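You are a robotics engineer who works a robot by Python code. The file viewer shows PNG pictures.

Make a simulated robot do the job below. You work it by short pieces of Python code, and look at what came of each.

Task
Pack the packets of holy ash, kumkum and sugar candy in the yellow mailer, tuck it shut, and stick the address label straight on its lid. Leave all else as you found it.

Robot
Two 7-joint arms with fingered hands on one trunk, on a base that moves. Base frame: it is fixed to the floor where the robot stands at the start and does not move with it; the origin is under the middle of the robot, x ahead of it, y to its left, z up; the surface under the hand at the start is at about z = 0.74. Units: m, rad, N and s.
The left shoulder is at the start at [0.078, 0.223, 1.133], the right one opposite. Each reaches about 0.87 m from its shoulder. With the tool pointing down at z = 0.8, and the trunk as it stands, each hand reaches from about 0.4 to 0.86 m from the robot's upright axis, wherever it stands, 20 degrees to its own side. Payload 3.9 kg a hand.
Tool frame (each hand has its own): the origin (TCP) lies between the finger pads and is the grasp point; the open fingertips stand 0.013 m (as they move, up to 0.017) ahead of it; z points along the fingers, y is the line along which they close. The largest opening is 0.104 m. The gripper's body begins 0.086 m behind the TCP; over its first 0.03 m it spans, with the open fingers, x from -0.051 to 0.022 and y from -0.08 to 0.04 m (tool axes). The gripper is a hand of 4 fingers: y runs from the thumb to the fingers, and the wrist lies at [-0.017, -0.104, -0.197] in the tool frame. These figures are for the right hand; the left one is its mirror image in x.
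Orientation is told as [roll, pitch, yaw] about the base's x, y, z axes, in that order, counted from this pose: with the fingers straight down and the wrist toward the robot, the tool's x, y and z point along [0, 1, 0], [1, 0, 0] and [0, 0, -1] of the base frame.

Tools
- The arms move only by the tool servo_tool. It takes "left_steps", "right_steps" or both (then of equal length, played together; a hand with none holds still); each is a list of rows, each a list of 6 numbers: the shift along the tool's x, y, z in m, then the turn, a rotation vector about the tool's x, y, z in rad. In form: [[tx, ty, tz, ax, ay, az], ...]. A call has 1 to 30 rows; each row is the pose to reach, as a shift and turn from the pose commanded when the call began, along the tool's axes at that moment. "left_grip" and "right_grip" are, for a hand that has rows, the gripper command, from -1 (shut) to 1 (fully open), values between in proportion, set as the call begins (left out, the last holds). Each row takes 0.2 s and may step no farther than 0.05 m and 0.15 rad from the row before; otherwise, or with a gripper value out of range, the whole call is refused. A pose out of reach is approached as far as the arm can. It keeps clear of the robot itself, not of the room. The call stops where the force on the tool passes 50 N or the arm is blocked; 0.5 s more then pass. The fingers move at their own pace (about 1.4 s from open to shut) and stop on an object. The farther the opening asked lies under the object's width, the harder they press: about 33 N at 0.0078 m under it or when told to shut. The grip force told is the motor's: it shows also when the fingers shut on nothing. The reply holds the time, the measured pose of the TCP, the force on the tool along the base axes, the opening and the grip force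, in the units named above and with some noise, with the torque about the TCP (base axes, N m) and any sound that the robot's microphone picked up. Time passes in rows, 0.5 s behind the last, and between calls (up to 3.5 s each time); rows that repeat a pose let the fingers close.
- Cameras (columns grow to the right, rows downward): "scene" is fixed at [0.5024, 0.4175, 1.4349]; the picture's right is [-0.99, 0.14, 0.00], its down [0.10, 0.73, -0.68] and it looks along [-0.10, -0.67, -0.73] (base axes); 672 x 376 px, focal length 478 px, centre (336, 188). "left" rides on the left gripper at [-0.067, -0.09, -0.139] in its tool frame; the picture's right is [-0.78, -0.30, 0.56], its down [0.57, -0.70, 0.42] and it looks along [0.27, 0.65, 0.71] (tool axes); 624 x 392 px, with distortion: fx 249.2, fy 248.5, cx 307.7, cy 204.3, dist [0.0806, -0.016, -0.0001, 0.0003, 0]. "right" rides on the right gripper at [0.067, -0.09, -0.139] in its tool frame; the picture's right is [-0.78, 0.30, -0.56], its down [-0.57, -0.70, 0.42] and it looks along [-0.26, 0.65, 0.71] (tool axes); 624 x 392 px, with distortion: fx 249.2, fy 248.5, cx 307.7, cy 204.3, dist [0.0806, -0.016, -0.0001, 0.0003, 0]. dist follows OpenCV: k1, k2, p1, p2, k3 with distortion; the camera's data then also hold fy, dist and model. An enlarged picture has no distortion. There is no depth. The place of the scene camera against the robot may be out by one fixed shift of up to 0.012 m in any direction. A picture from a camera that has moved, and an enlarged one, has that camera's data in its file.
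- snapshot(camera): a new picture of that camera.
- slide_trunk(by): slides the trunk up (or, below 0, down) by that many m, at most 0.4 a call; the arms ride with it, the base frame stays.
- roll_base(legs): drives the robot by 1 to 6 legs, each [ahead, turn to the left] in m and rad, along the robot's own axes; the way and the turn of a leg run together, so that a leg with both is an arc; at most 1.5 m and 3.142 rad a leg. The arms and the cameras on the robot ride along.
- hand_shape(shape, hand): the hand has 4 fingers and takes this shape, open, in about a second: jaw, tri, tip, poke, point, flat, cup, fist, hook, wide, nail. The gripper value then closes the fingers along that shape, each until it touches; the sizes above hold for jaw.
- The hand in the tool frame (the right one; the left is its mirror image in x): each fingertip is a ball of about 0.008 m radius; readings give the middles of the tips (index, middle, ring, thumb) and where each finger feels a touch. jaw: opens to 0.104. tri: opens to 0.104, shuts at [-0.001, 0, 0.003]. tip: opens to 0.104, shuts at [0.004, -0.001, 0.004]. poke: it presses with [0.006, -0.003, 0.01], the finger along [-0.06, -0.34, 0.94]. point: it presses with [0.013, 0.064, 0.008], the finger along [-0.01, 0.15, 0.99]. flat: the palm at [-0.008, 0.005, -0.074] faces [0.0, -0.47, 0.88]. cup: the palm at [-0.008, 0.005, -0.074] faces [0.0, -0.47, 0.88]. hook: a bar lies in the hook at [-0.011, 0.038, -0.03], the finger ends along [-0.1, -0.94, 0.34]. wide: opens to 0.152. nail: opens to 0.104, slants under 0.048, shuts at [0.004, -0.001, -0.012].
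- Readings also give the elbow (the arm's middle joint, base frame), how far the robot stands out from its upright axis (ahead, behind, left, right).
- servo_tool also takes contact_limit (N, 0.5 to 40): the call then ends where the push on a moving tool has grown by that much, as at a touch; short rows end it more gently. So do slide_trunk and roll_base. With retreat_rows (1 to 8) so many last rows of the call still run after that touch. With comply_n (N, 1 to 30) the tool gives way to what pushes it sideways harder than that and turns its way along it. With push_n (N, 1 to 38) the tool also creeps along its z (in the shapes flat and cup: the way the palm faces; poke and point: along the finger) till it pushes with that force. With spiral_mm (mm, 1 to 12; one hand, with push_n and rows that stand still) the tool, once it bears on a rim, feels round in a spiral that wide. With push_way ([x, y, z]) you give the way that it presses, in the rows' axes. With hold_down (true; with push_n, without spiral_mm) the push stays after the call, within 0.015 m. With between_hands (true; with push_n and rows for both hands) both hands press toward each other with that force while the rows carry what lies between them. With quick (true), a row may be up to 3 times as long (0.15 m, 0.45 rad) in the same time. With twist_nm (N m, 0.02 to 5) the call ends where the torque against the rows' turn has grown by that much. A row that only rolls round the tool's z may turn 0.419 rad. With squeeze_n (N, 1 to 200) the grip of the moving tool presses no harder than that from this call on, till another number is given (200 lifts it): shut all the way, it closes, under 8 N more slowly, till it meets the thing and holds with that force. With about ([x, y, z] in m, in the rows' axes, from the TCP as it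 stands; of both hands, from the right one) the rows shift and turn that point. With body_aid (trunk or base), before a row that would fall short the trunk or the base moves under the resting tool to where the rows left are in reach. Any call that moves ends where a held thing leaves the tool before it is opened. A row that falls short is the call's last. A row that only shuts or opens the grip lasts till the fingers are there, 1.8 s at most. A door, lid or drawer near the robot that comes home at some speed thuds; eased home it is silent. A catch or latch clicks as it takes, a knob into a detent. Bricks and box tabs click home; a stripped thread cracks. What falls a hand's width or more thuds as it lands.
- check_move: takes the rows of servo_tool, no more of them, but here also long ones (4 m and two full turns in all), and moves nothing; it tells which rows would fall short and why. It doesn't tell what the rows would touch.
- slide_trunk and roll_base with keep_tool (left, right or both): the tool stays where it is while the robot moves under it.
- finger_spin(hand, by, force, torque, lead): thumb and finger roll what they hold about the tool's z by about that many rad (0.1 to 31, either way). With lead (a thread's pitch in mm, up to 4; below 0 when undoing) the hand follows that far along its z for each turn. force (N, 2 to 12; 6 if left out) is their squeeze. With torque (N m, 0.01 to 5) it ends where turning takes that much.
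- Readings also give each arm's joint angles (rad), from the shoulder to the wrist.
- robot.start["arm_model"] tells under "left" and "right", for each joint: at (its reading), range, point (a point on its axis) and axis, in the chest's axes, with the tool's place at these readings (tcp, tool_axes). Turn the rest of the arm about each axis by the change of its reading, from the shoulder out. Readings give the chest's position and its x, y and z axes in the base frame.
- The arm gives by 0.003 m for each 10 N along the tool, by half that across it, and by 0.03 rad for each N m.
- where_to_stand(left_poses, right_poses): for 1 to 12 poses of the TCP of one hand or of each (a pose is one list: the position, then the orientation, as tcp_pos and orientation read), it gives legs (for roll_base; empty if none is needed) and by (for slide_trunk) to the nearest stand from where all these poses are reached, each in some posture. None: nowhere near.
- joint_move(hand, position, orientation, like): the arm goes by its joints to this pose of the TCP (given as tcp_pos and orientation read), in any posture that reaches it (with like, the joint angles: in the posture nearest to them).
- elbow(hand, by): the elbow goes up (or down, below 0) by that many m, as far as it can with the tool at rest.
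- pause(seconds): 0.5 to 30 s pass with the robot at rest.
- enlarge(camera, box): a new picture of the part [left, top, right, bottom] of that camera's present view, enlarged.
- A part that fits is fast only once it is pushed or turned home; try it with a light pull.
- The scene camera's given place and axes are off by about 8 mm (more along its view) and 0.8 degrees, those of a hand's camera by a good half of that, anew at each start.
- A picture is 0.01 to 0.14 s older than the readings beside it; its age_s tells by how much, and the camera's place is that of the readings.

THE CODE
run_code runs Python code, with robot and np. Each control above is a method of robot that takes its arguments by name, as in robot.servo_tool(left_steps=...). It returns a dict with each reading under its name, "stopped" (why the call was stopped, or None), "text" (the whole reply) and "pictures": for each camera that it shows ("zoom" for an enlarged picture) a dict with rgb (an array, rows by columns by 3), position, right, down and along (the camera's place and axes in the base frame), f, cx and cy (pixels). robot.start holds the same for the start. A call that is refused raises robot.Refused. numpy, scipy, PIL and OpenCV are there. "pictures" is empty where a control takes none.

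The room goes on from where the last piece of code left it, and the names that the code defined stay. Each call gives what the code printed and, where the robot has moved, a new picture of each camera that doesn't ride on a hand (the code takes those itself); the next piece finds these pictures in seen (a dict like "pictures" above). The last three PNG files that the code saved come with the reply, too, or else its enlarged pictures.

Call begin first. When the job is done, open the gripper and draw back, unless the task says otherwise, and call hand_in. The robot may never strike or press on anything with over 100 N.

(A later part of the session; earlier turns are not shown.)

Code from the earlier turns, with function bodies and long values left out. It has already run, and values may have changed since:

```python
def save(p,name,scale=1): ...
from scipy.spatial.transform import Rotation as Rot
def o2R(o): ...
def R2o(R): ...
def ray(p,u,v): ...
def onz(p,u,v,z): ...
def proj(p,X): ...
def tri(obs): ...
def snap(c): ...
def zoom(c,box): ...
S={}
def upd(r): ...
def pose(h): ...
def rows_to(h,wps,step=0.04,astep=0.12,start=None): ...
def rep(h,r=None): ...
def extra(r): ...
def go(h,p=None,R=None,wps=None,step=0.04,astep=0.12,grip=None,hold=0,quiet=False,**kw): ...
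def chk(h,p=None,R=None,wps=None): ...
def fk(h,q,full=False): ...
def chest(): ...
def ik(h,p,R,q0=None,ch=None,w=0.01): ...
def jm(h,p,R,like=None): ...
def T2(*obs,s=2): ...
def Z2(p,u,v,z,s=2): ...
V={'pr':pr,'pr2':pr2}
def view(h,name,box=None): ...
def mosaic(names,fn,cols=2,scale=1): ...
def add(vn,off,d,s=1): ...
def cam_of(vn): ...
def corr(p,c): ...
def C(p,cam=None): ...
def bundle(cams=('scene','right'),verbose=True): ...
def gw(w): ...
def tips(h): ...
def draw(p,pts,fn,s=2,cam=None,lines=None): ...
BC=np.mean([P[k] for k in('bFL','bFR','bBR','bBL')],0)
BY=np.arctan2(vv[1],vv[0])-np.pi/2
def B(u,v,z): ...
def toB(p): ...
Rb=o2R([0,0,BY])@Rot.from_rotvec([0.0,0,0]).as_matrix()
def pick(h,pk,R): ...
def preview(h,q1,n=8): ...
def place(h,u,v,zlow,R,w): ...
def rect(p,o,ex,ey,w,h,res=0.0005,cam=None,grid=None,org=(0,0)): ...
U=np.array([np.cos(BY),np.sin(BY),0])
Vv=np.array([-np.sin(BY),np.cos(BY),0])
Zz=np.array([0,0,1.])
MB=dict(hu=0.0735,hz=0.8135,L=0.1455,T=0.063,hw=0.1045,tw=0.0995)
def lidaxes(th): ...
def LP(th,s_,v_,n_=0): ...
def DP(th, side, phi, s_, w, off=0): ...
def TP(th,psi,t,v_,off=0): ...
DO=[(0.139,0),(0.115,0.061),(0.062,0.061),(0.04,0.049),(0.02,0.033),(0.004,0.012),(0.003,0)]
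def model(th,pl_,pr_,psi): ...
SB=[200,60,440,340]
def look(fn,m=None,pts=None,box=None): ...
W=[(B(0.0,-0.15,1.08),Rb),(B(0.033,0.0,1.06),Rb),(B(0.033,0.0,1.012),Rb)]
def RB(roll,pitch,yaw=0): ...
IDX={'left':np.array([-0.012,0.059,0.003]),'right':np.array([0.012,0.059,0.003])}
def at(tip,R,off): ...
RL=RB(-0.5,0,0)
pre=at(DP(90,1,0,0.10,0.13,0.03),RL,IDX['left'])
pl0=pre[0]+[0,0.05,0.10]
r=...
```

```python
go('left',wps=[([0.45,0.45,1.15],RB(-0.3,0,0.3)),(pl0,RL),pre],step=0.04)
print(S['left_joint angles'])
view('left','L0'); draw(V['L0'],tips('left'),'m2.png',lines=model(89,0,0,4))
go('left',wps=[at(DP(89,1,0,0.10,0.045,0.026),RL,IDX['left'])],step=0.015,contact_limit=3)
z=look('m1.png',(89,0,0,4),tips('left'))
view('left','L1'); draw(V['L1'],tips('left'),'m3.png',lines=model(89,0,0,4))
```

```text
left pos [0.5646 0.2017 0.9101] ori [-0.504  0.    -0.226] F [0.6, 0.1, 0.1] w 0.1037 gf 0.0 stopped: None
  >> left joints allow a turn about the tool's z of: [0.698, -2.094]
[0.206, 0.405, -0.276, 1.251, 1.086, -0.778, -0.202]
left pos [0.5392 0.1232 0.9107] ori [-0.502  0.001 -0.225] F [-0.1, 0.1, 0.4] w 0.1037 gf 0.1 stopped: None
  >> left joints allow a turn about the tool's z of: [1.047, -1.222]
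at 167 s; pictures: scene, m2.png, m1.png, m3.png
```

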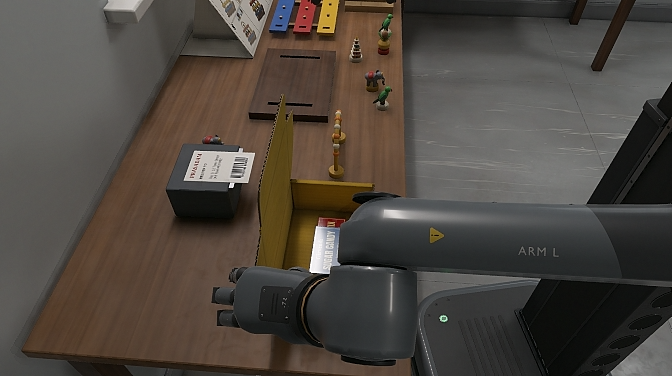

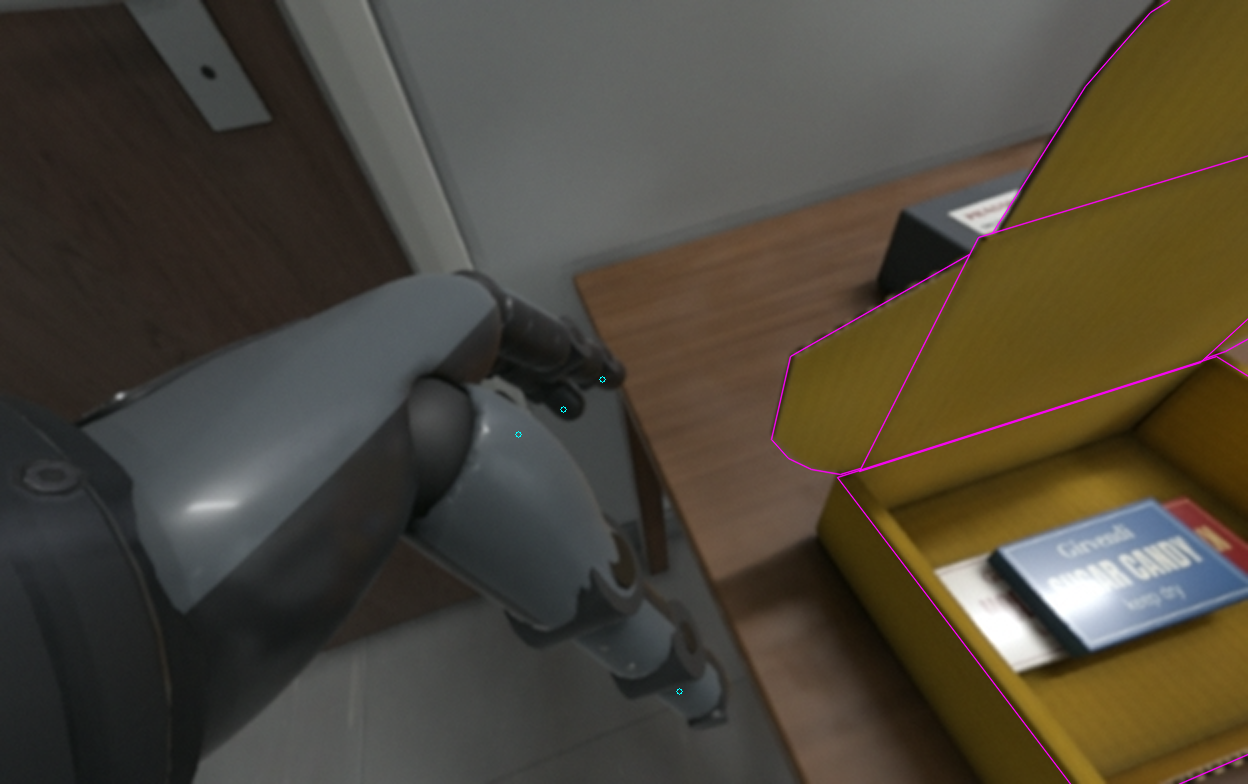

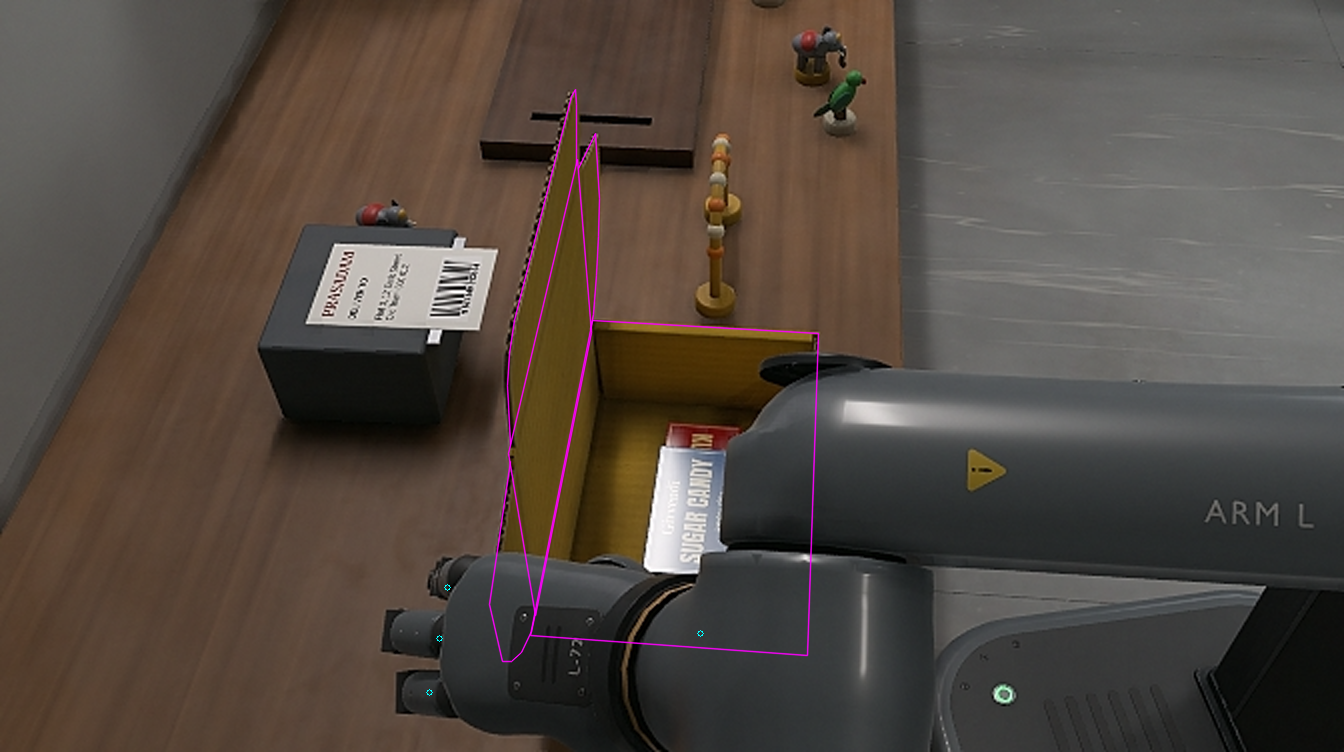

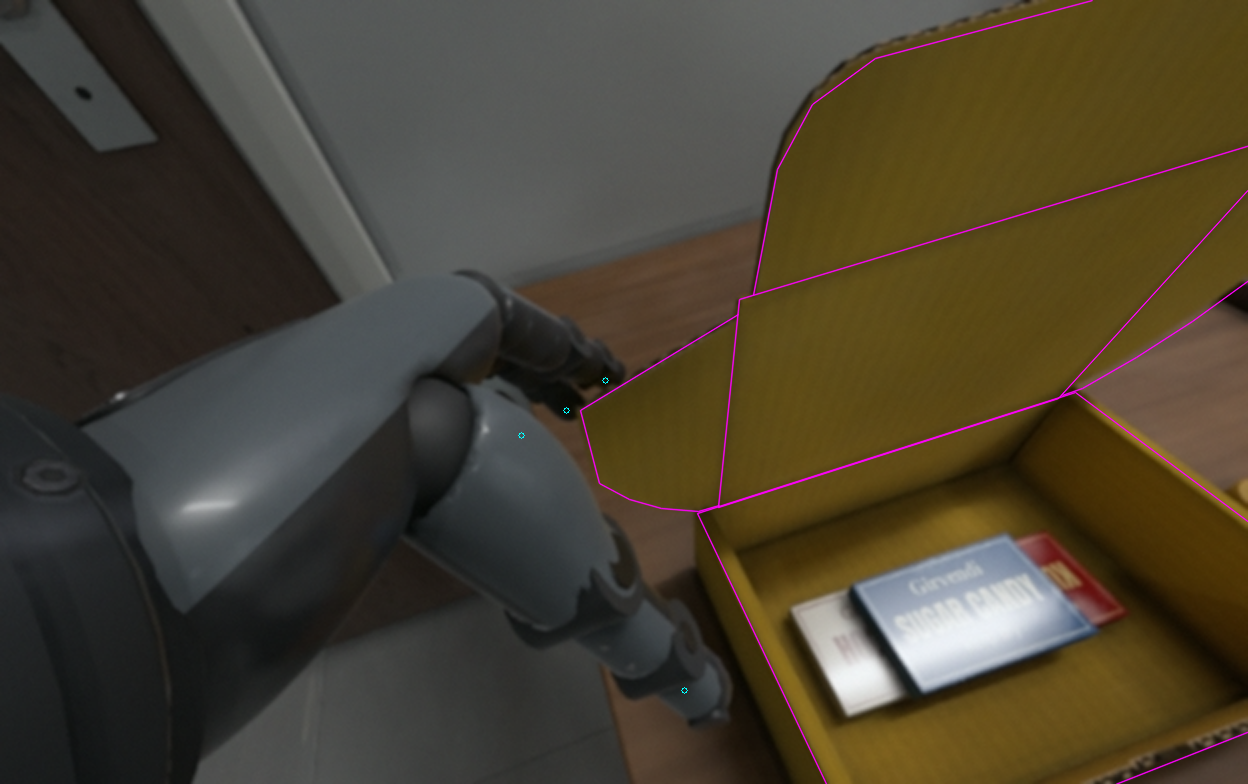

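```python
go('left',wps=[at(DP(89,1,ph,0.10,0.042,0.012),RL,IDX['left']) for ph in range(0,51,10)],step=0.008,hold=3)
z=look('m1.png',(89,50,0,4),tips('left'))
view('left','L2'); draw(V['L2'],tips('left'),'m3.png',lines=model(89,50,0,4))
```

```text
left pos [0.4899 0.1256 0.9118] ori [-0.492  0.005 -0.225] F [0.6, -0.4, 0.5] w 0.1015 gf 0.1 stopped: None
  >> left_mean force: [0.34, 0.16, 0.16] | left_touch: [[-0.013, 0.0429, -0.021], -, -, -] | right_mean force: [-0.03, 0.01, -0.21] | left joints allow a turn about the tool's z of: [1.571, -0.873]
at 173 s; pictures: scene, m1.png, m3.png
```

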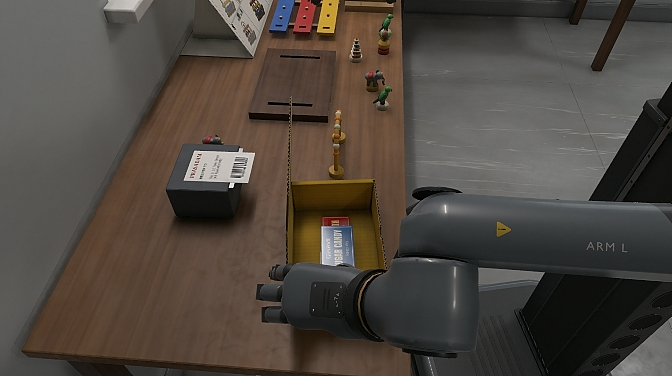

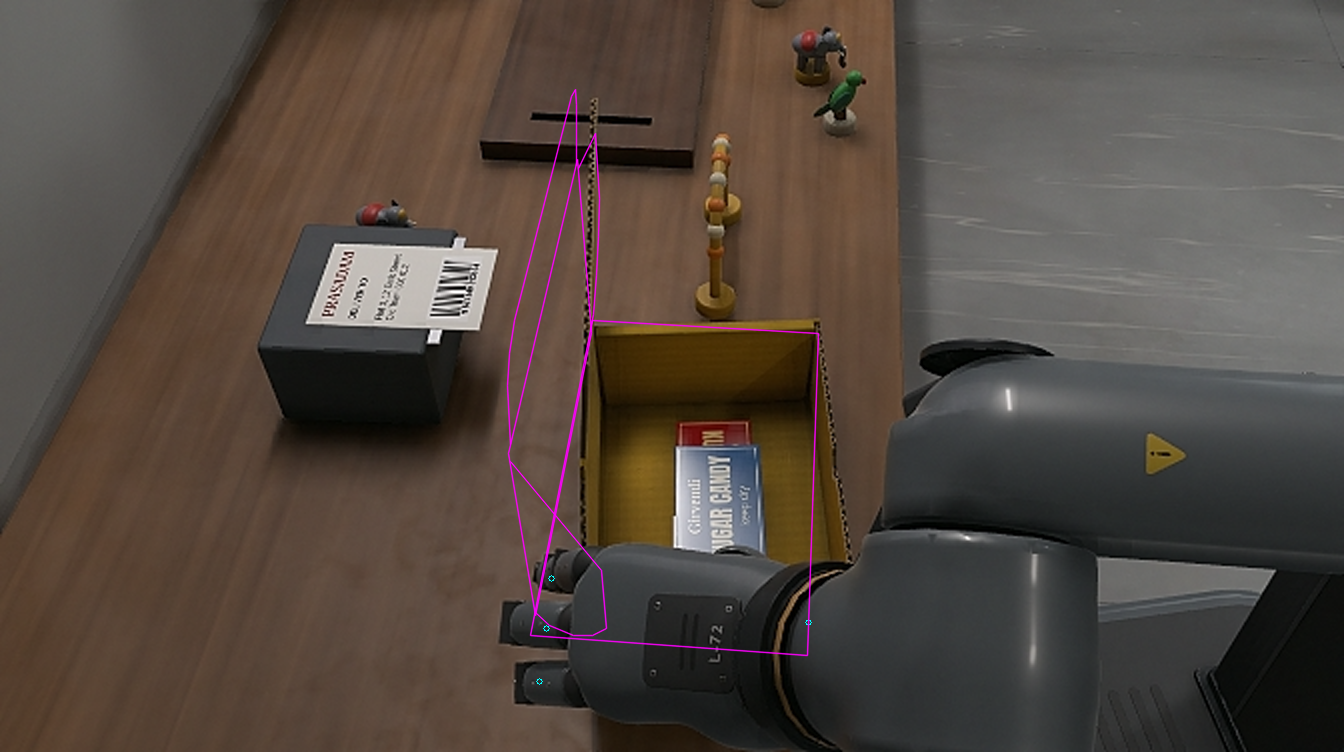

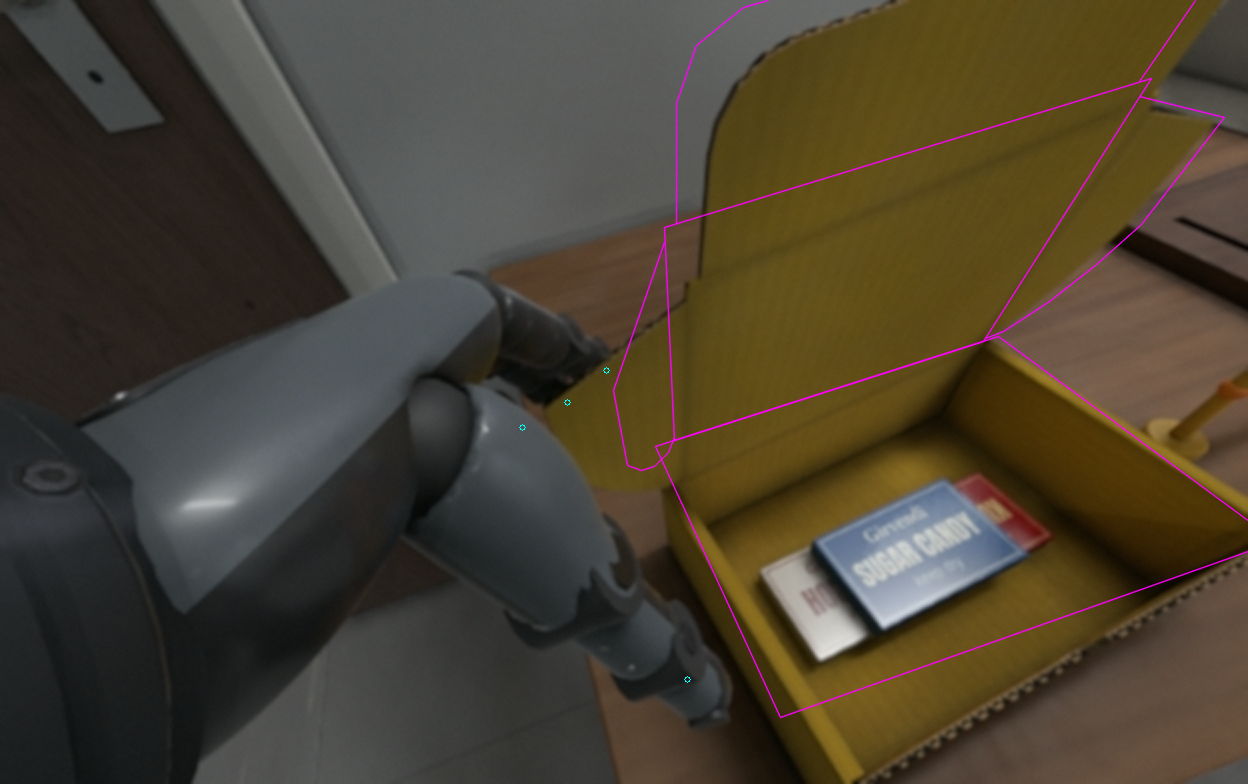

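```python
go('left',wps=[at(DP(89,1,0,0.10,0.05,0.015),RL,IDX['left']),at(DP(90,1,0,0.10,0.14,0.02),RL,IDX['left'])],step=0.015)
go('left',B(0.0,0.36,0.98),RL,step=0.04)
z=zoom('scene',[220,85,420,340]); V['zc']=z; save(z,'m1.png',2)
z=zoom('scene',[250,240,410,340]); V['zd']=z; save(z,'m2.png',2)
view('left','L3'); draw(V['L3'],tips('left'),'m3.png',lines=model(89,0,0,4))
```

```text
left pos [0.5561 0.217  0.9071] ori [-0.502 -0.007 -0.218] F [-0.2, 0.4, 0.1] w 0.1019 gf 0.1 stopped: None
  >> left joints allow a turn about the tool's z of: [0.698, -2.269]
left pos [0.5444 0.3272 0.9821] ori [-0.5    0.004 -0.225] F [0.8, -0.4, 0.3] w 0.1019 gf 0.0 stopped: None
  >> left joints allow a turn about the tool's z of: [0.873, -2.618]
at 181 s; pictures: scene, m1.png, m2.png, m3.png
```

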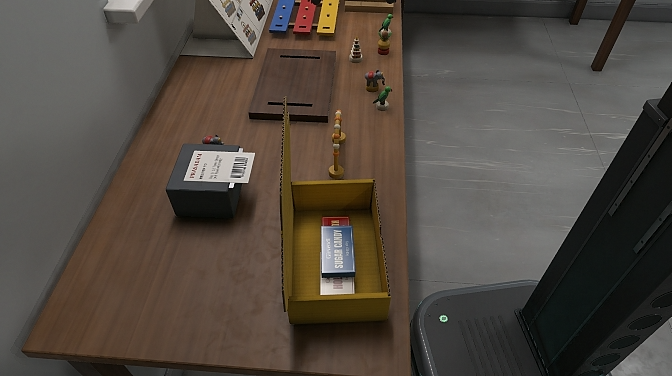

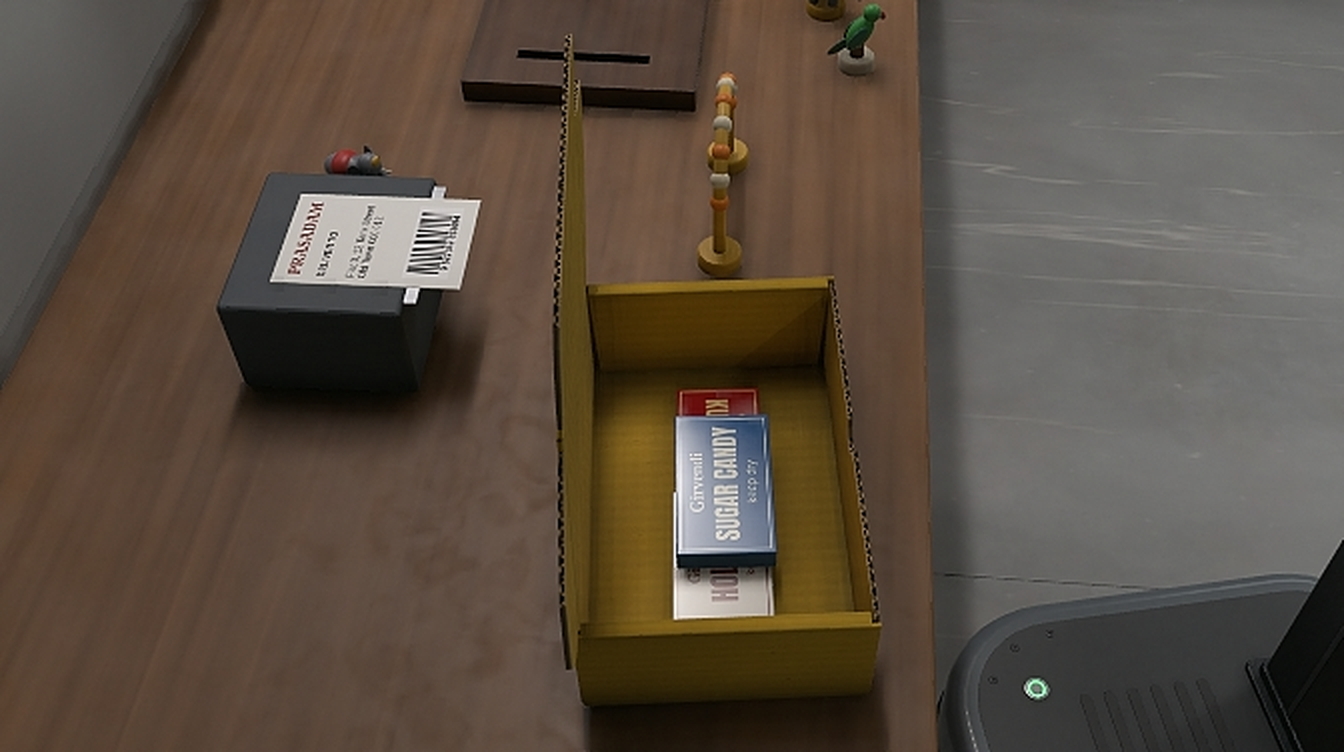

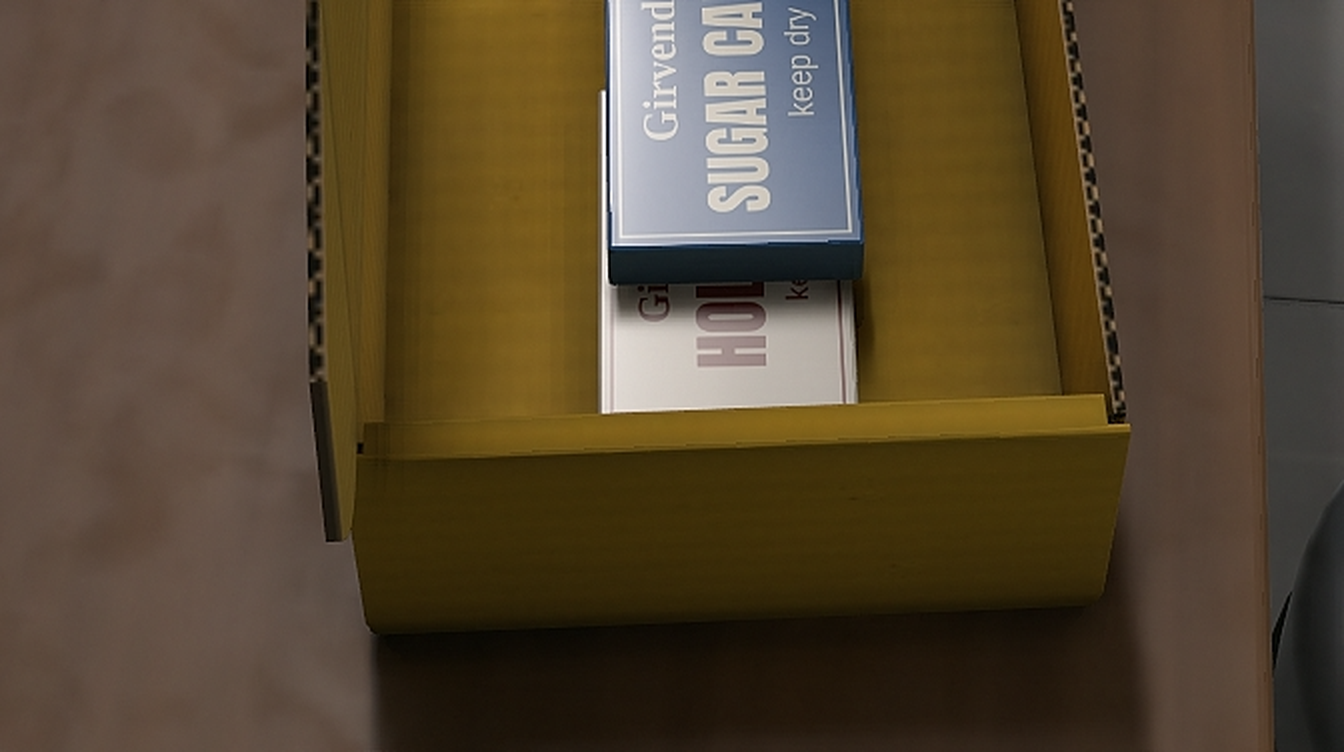

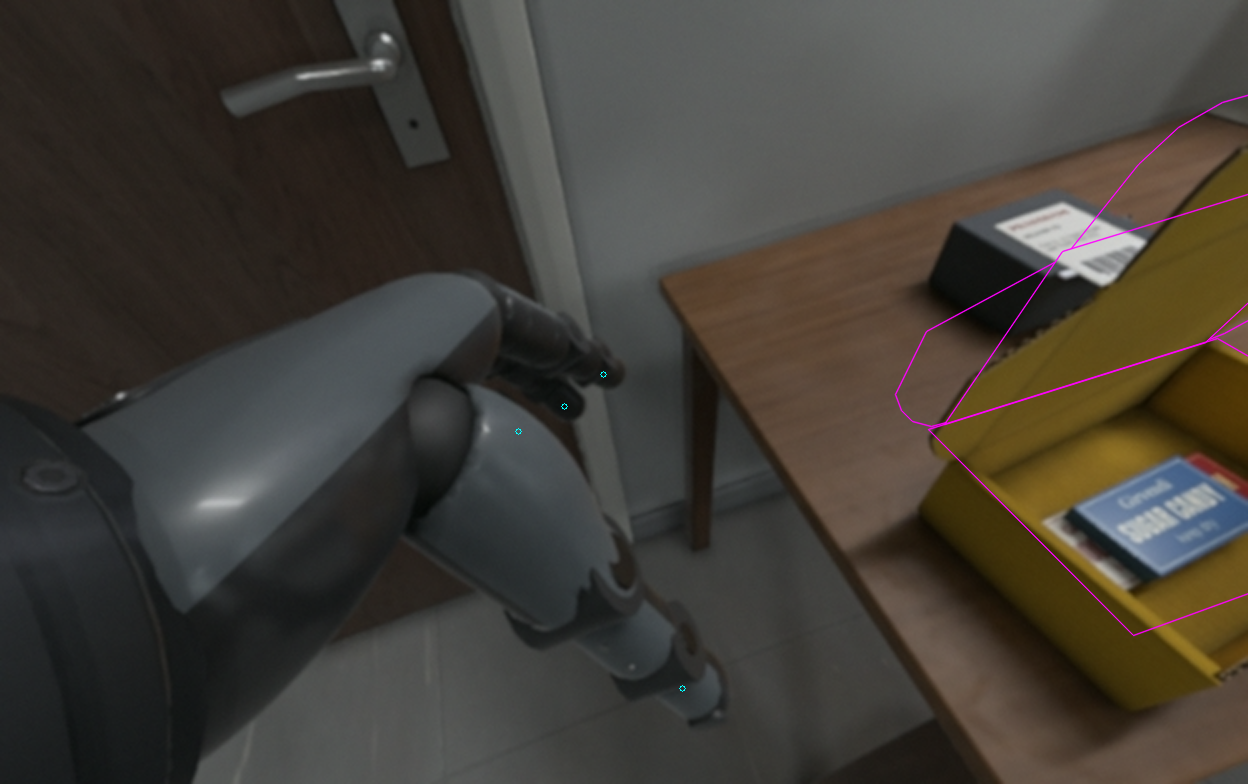

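```python
BC0,BY0=BC.copy(),BY
def setbox(c,y):
    global BC,BY,U,Vv
    BC=np.array([c[0],c[1],0.812]);BY=y
    U=np.array([np.cos(BY),np.sin(BY),0]);Vv=np.array([-np.sin(BY),np.cos(BY),0])
CN=dict(FL=(-.0745,.1163),FR=(-.0745,-.1163),BR=(.0745,-.1163),BL=(.0745,.1163))
def fitbox(p,d,z=0.8122,s=2):
    X=np.array([Z2(C(p),*uv,z,s)[:2] for uv in d.values()]); Y=np.array([CN[k] for k in d])
    a=X-X.mean(0);b=Y-Y.mean(0)
    y=np.arctan2((b[:,0]*a[:,1]-b[:,1]*a[:,0]).sum(),(a*b).sum())
    Rm=np.array([[np.cos(y),-np.sin(y)],[np.sin(y),np.cos(y)]]); c=X.mean(0)-Rm@Y.mean(0)
    print('box',c,y,'res',np.round(X-(Y@Rm.T+c),4).tolist(),'moved',c-BC0[:2],np.degrees(y-BY0)); setbox(c,y)
fitbox('zc',dict(FL=(882,624),FR=(833,277),BR=(587,285),BL=(578,640)))
z=look('m1.png',(89,1,0,4))
Rh=RB(0.0,0,0)
ph_=TP(89,4,0.022,-0.035,0.0015)
W=[(B(0.03,-0.12,1.08),Rh),(ph_+[0,0,0.075],Rh),(ph_,Rh)]
chk('right',wps=W)
```

```text
box [ 0.4498 -0.0263] -0.09671154337042301 res [[0.0004, -0.0002], [0.0006, -0.0005], [-0.0011, -0.0008], [0.0001, 0.0014]] moved [-0.0163 -0.    ] 7.295106701084677
every row is in reach
right fingertips at the last pose, as now bent (base frame): [[0.574, -0.061, 0.978], [0.575, -0.084, 0.977], [0.573, -0.108, 0.981], [0.456, -0.062, 0.98]]
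at 184 s; pictures: scene, m1.png
```

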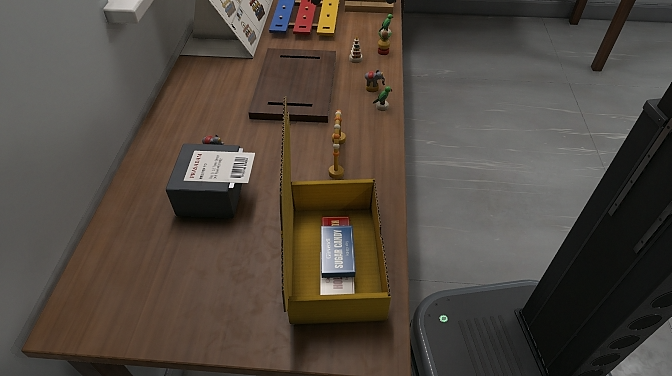

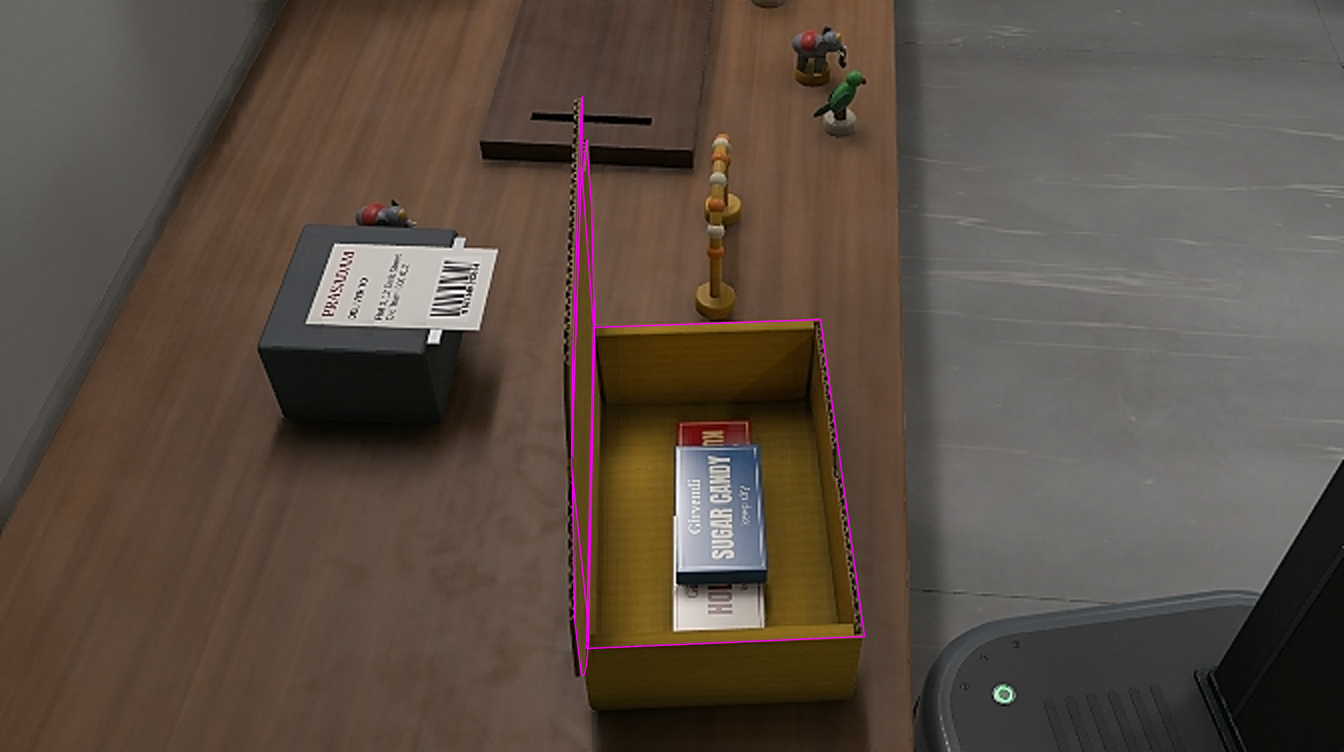

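```python
Rh=RB(0.0,-0.07,0)
ph_=TP(89,4,0.024,-0.035,0.002)
go('right',wps=[(B(0.03,-0.12,1.08),Rh),(ph_+[0,0,0.075],Rh)],grip=gw(0.04),step=0.03)
go('right',ph_,Rh,step=0.015,contact_limit=3)
r=upd(robot.servo_tool(right_steps=[[0]*6]*8,right_grip=-1,squeeze_n=15)); rep('right'); extra(r)
z=look('m1.png',(89,1,0,4),tips('right'))
```

```text
right pos [ 0.5151 -0.0677  1.0586] ori [-0.003 -0.069 -0.096] F [0.2, -0.2, 0.0] w 0.0399 gf 0.0 stopped: None
  >> right joints allow a turn about the tool's z of: [1.222, -4.538]
right pos [ 0.5198 -0.0686  0.9825] ori [ 0.003 -0.072 -0.097] F [-0.5, 0.8, -0.3] w 0.0399 gf 0.1 stopped: None
  >> right joints allow a turn about the tool's z of: [1.222, -1.396]
right pos [ 0.5199 -0.0686  0.982 ] ori [ 0.001 -0.072 -0.095] F [-0.1, -0.2, 0.3] w 0.0 gf 15.0 stopped: None
  >> left_mean force: [0.04, -0.03, 0.03] | right_mean force: [-0.06, -0.05, 0.02] | right_touch: [[0.0068, 0.0002, 0.0037], [-0.0109, -0.0004, 0.0028], [-0.0309, -0.0005, -0.0001], [-0.0006, -0.0027, 0.0026]] | right joints allow a turn about the tool's z of: [1.222, -1.396]
at 196 s; pictures: scene, m1.png
```

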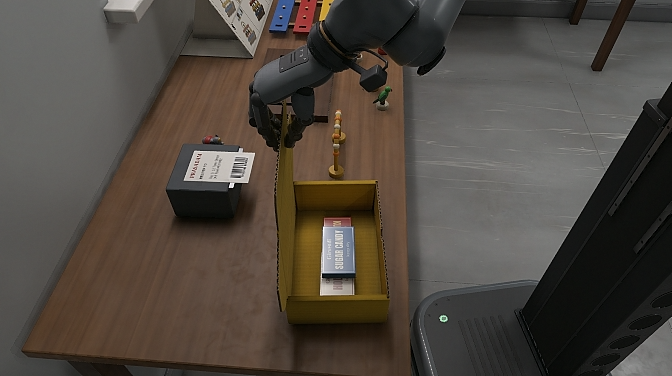

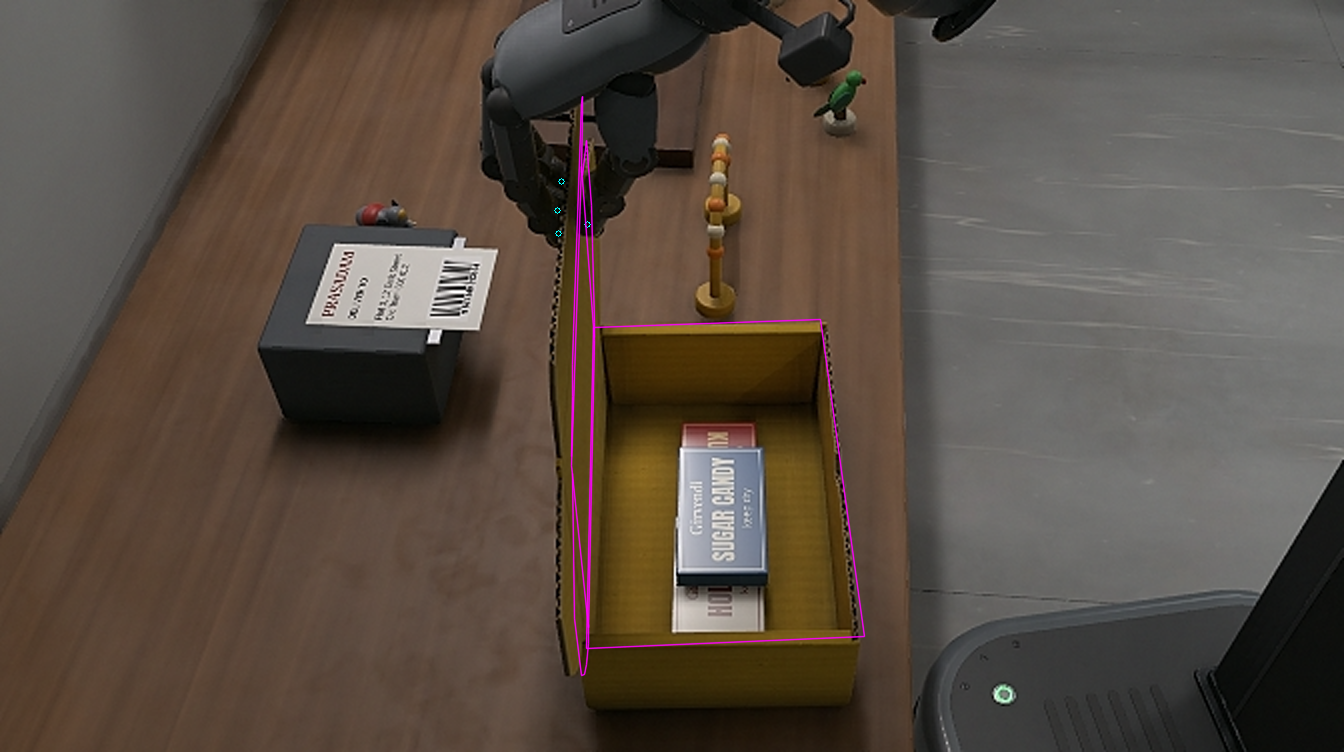

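```python
setbox(BC0,BY0)
p,R=pose('right')
pt=B(0.073,-0.036,p[2]+0.0005)
go('right',pt,RB(0,-0.07,0.015),step=0.004,astep=0.02,hold=2)
z=look('m1.png',(90,1,0,2),tips('right')); V['ze']=z
```

```text
right pos [ 0.5281 -0.0775  0.9818] ori [ 0.001 -0.071 -0.213] F [0.2, -0.9, 0.1] w 0.0 gf 15.3 stopped: None
  >> left_mean force: [-0.05, 0.29, 0.11] | right_mean force: [-0.35, -0.4, -0.03] | right_touch: [[0.007, 0.0, 0.0024], [-0.0102, -0.0002, 0.003], [-0.0295, -0.0013, 0.0001], [0.0005, -0.0026, 0.003]] | right joints allow a turn about the tool's z of: [1.222, -1.396]
at 198 s; pictures: scene, m1.png
```

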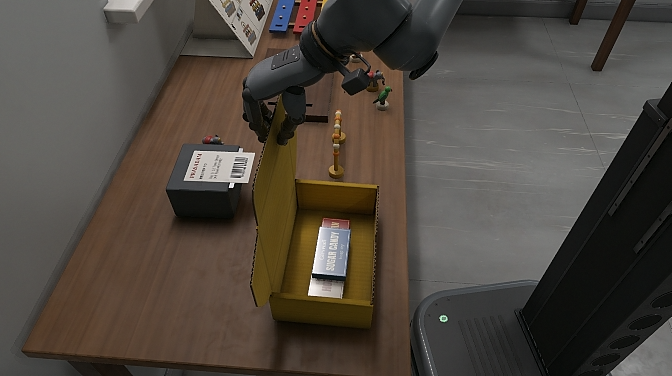

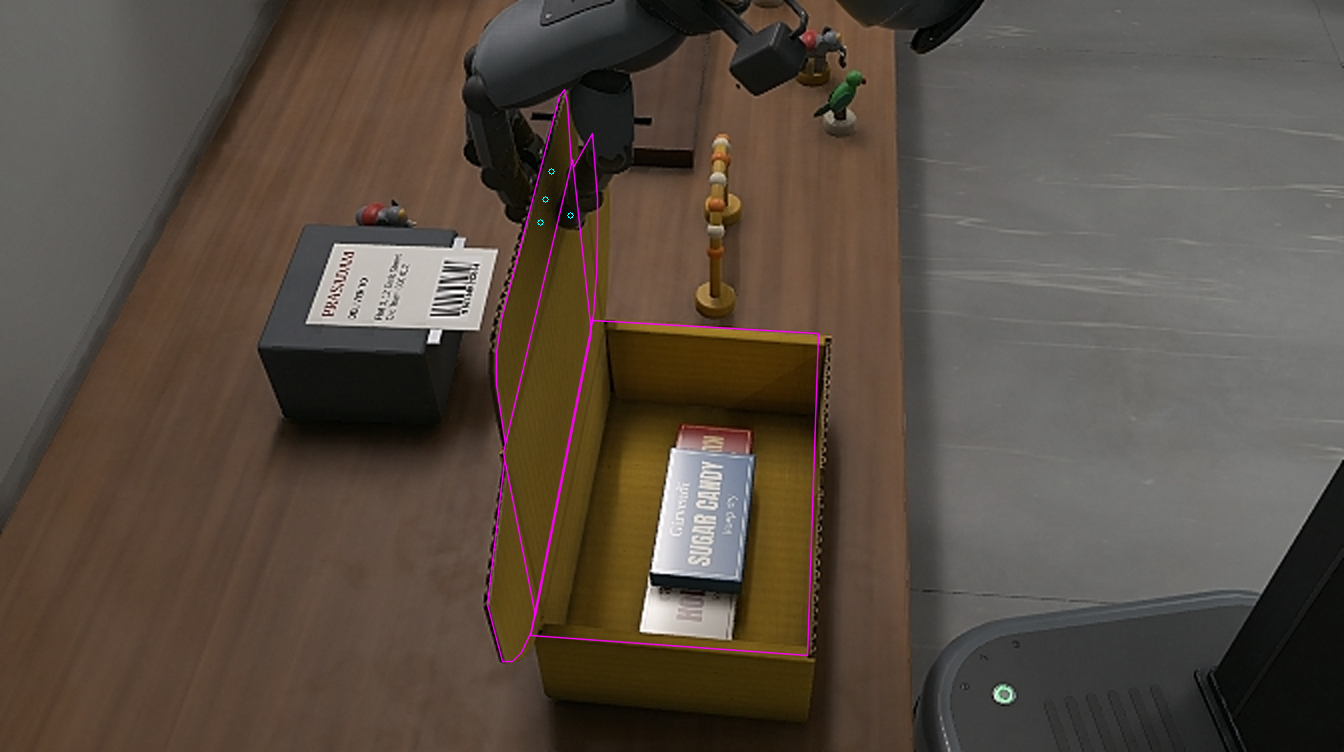

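```python
fitbox('ze',dict(FL=(813,659),FR=(831,337),BR=(606,323),BL=(536,638)))
TH=92
RL=RB(-0.5,0,0)
go('left',wps=[at(DP(TH,1,0,0.10,0.13,0.03),RL,IDX['left'])],step=0.04)
go('left',wps=[at(DP(TH,1,0,0.10,0.045,0.026),RL,IDX['left'])],step=0.02)
go('left',wps=[at(DP(TH,1,ph,0.10,0.043,0.014),RL,IDX['left']) for ph in range(0,61,10)],step=0.008,hold=3,contact_limit=6)
z=look('m1.png',(TH,60,0,2),tips('left'))
view('left','L2'); draw(V['L2'],tips('left'),'m3.png',lines=model(TH,60,0,2))
```

```text
box [ 0.4606 -0.023 ] -0.24253593398540263 res [[0.0006, -0.0015], [-0.0002, -0.0008], [-0.001, 0.0016], [0.0006, 0.0007]] moved [-0.0055  0.0032] -1.0600154312207866
left pos [0.568  0.2023 0.9092] ori [-0.503 -0.003 -0.242] F [-0.6, 1.2, -0.7] w 0.1019 gf 0.1 stopped: None
  >> right_touch: [[0.0066, 0.0009, 0.0029], [-0.0109, 0.0001, 0.0021], [-0.0301, -0.0019, -0.0001], [0.0004, -0.0029, 0.0032]] | left joints allow a turn about the tool's z of: [0.698, -2.269]
left pos [0.5413 0.1194 0.9095] ori [-0.5   -0.001 -0.241] F [0.4, 0.2, -0.1] w 0.1019 gf 0.1 stopped: None
  >> right_touch: [[0.0068, -0.0001, 0.0025], [-0.011, 0.0005, 0.0031], [-0.0299, -0.0014, 0.0], [-0.0002, -0.003, 0.0026]] | left joints allow a turn about the tool's z of: [1.047, -1.222]
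left pos [0.4846 0.1287 0.9115] ori [-0.503 -0.003 -0.239] F [1.5, 0.9, -1.6] w 0.1002 gf 0.1 stopped: None
  >> left_mean force: [1.78, 1.47, 0.04] | left_touch: [[-0.0145, 0.0458, 0.0049], -, -, -] | right_mean force: [-1.59, -1.16, -0.1] | right_touch: [[0.0063, -0.0028, 0.003], [-0.0123, -0.0009, 0.0027], [-0.0304, 0.0037, 0.0018], [0.0002, -0.0052, 0.003]] | left joints allow a turn about the tool's z of: [1.571, -1.047]
at 205 s; pictures: scene, m1.png, m3.png
```

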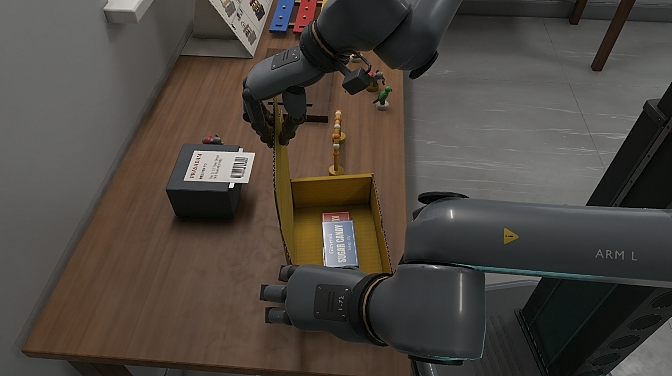

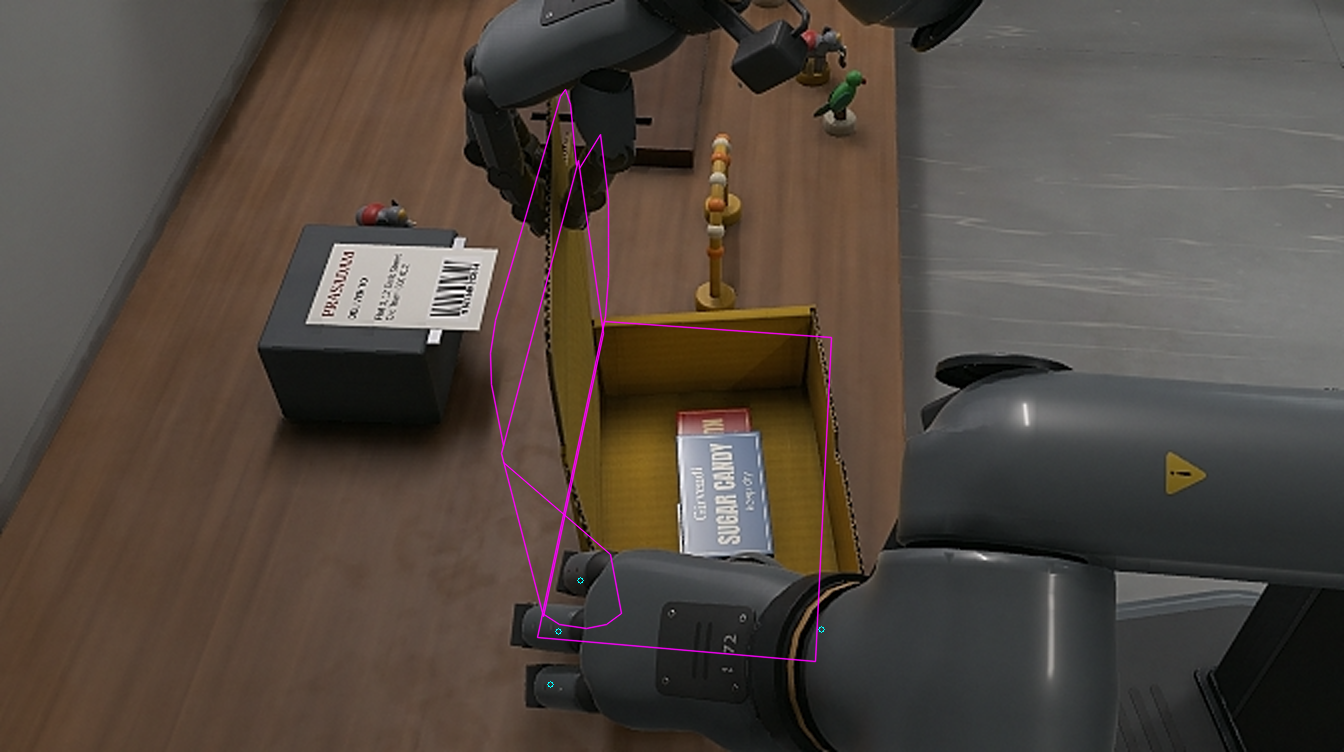

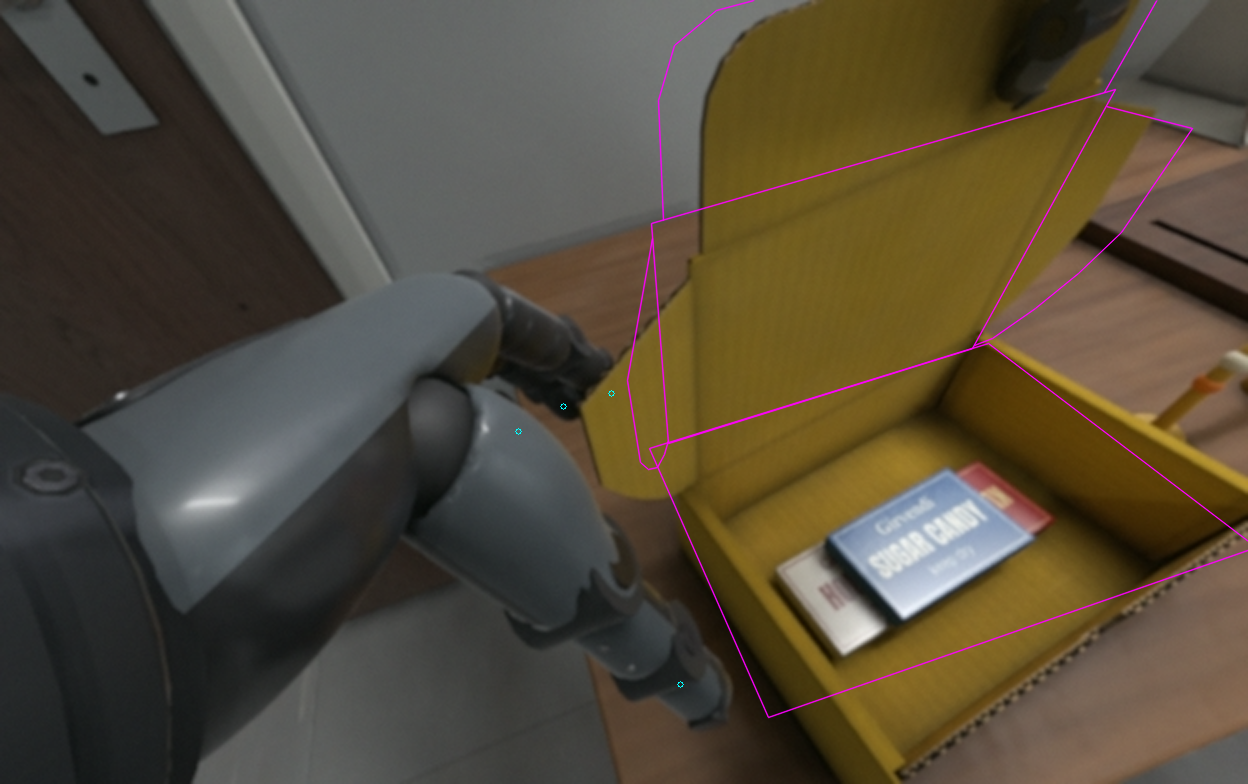

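```python
r=upd(robot.servo_tool(right_steps=[[0]*6]*5,right_grip=-1,squeeze_n=35)); rep('right'); extra(r)
z=look('m1.png',(TH,60,0,2),tips('left'))
p,R=pose('right')
go('right',p,Rot.from_rotvec([0,0,-0.08]).as_matrix()@R,astep=0.015,hold=3)
z=look('m2.png',(TH,60,0,2),tips('left'))
view('left','L2'); draw(V['L2'],tips('left'),'m3.png',lines=model(TH,60,0,2))
```

```text
right pos [ 0.5279 -0.0774  0.9818] ori [ 0.001 -0.069 -0.204] F [-2.3, 0.1, 0.9] w 0.0 gf 33.4 stopped: None
  >> left_mean force: [2.22, 0.37, 0.09] | left_touch: [[-0.0134, 0.0445, 0.0064], -, -, -] | right_mean force: [-2.07, -0.28, -0.01] | right_touch: [[0.0058, -0.002, 0.0019], [-0.012, -0.0002, 0.0037], [-0.03, 0.0026, 0.0006], [-0.0002, -0.005, 0.0029]] | right joints allow a turn about the tool's z of: [1.222, -1.396]
right pos [ 0.5276 -0.0761  0.9831] ori [ 0.005 -0.064 -0.273] F [-2.1, 0.5, -0.5] w 0.0 gf 32.8 stopped: None
  >> left_mean force: [2.18, 0.1, -0.34] | left_touch: [[-0.0133, 0.0463, 0.0043], -, -, -] | right_mean force: [-2.28, -0.33, -0.07] | right_touch: [[0.0063, -0.003, 0.0027], [-0.0127, -0.0009, 0.0033], [-0.0303, 0.0041, 0.0003], [0.0002, -0.0044, 0.0029]] | right joints allow a turn about the tool's z of: [1.047, -1.571]
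at 209 s; pictures: scene, m1.png, m2.png, m3.png
```

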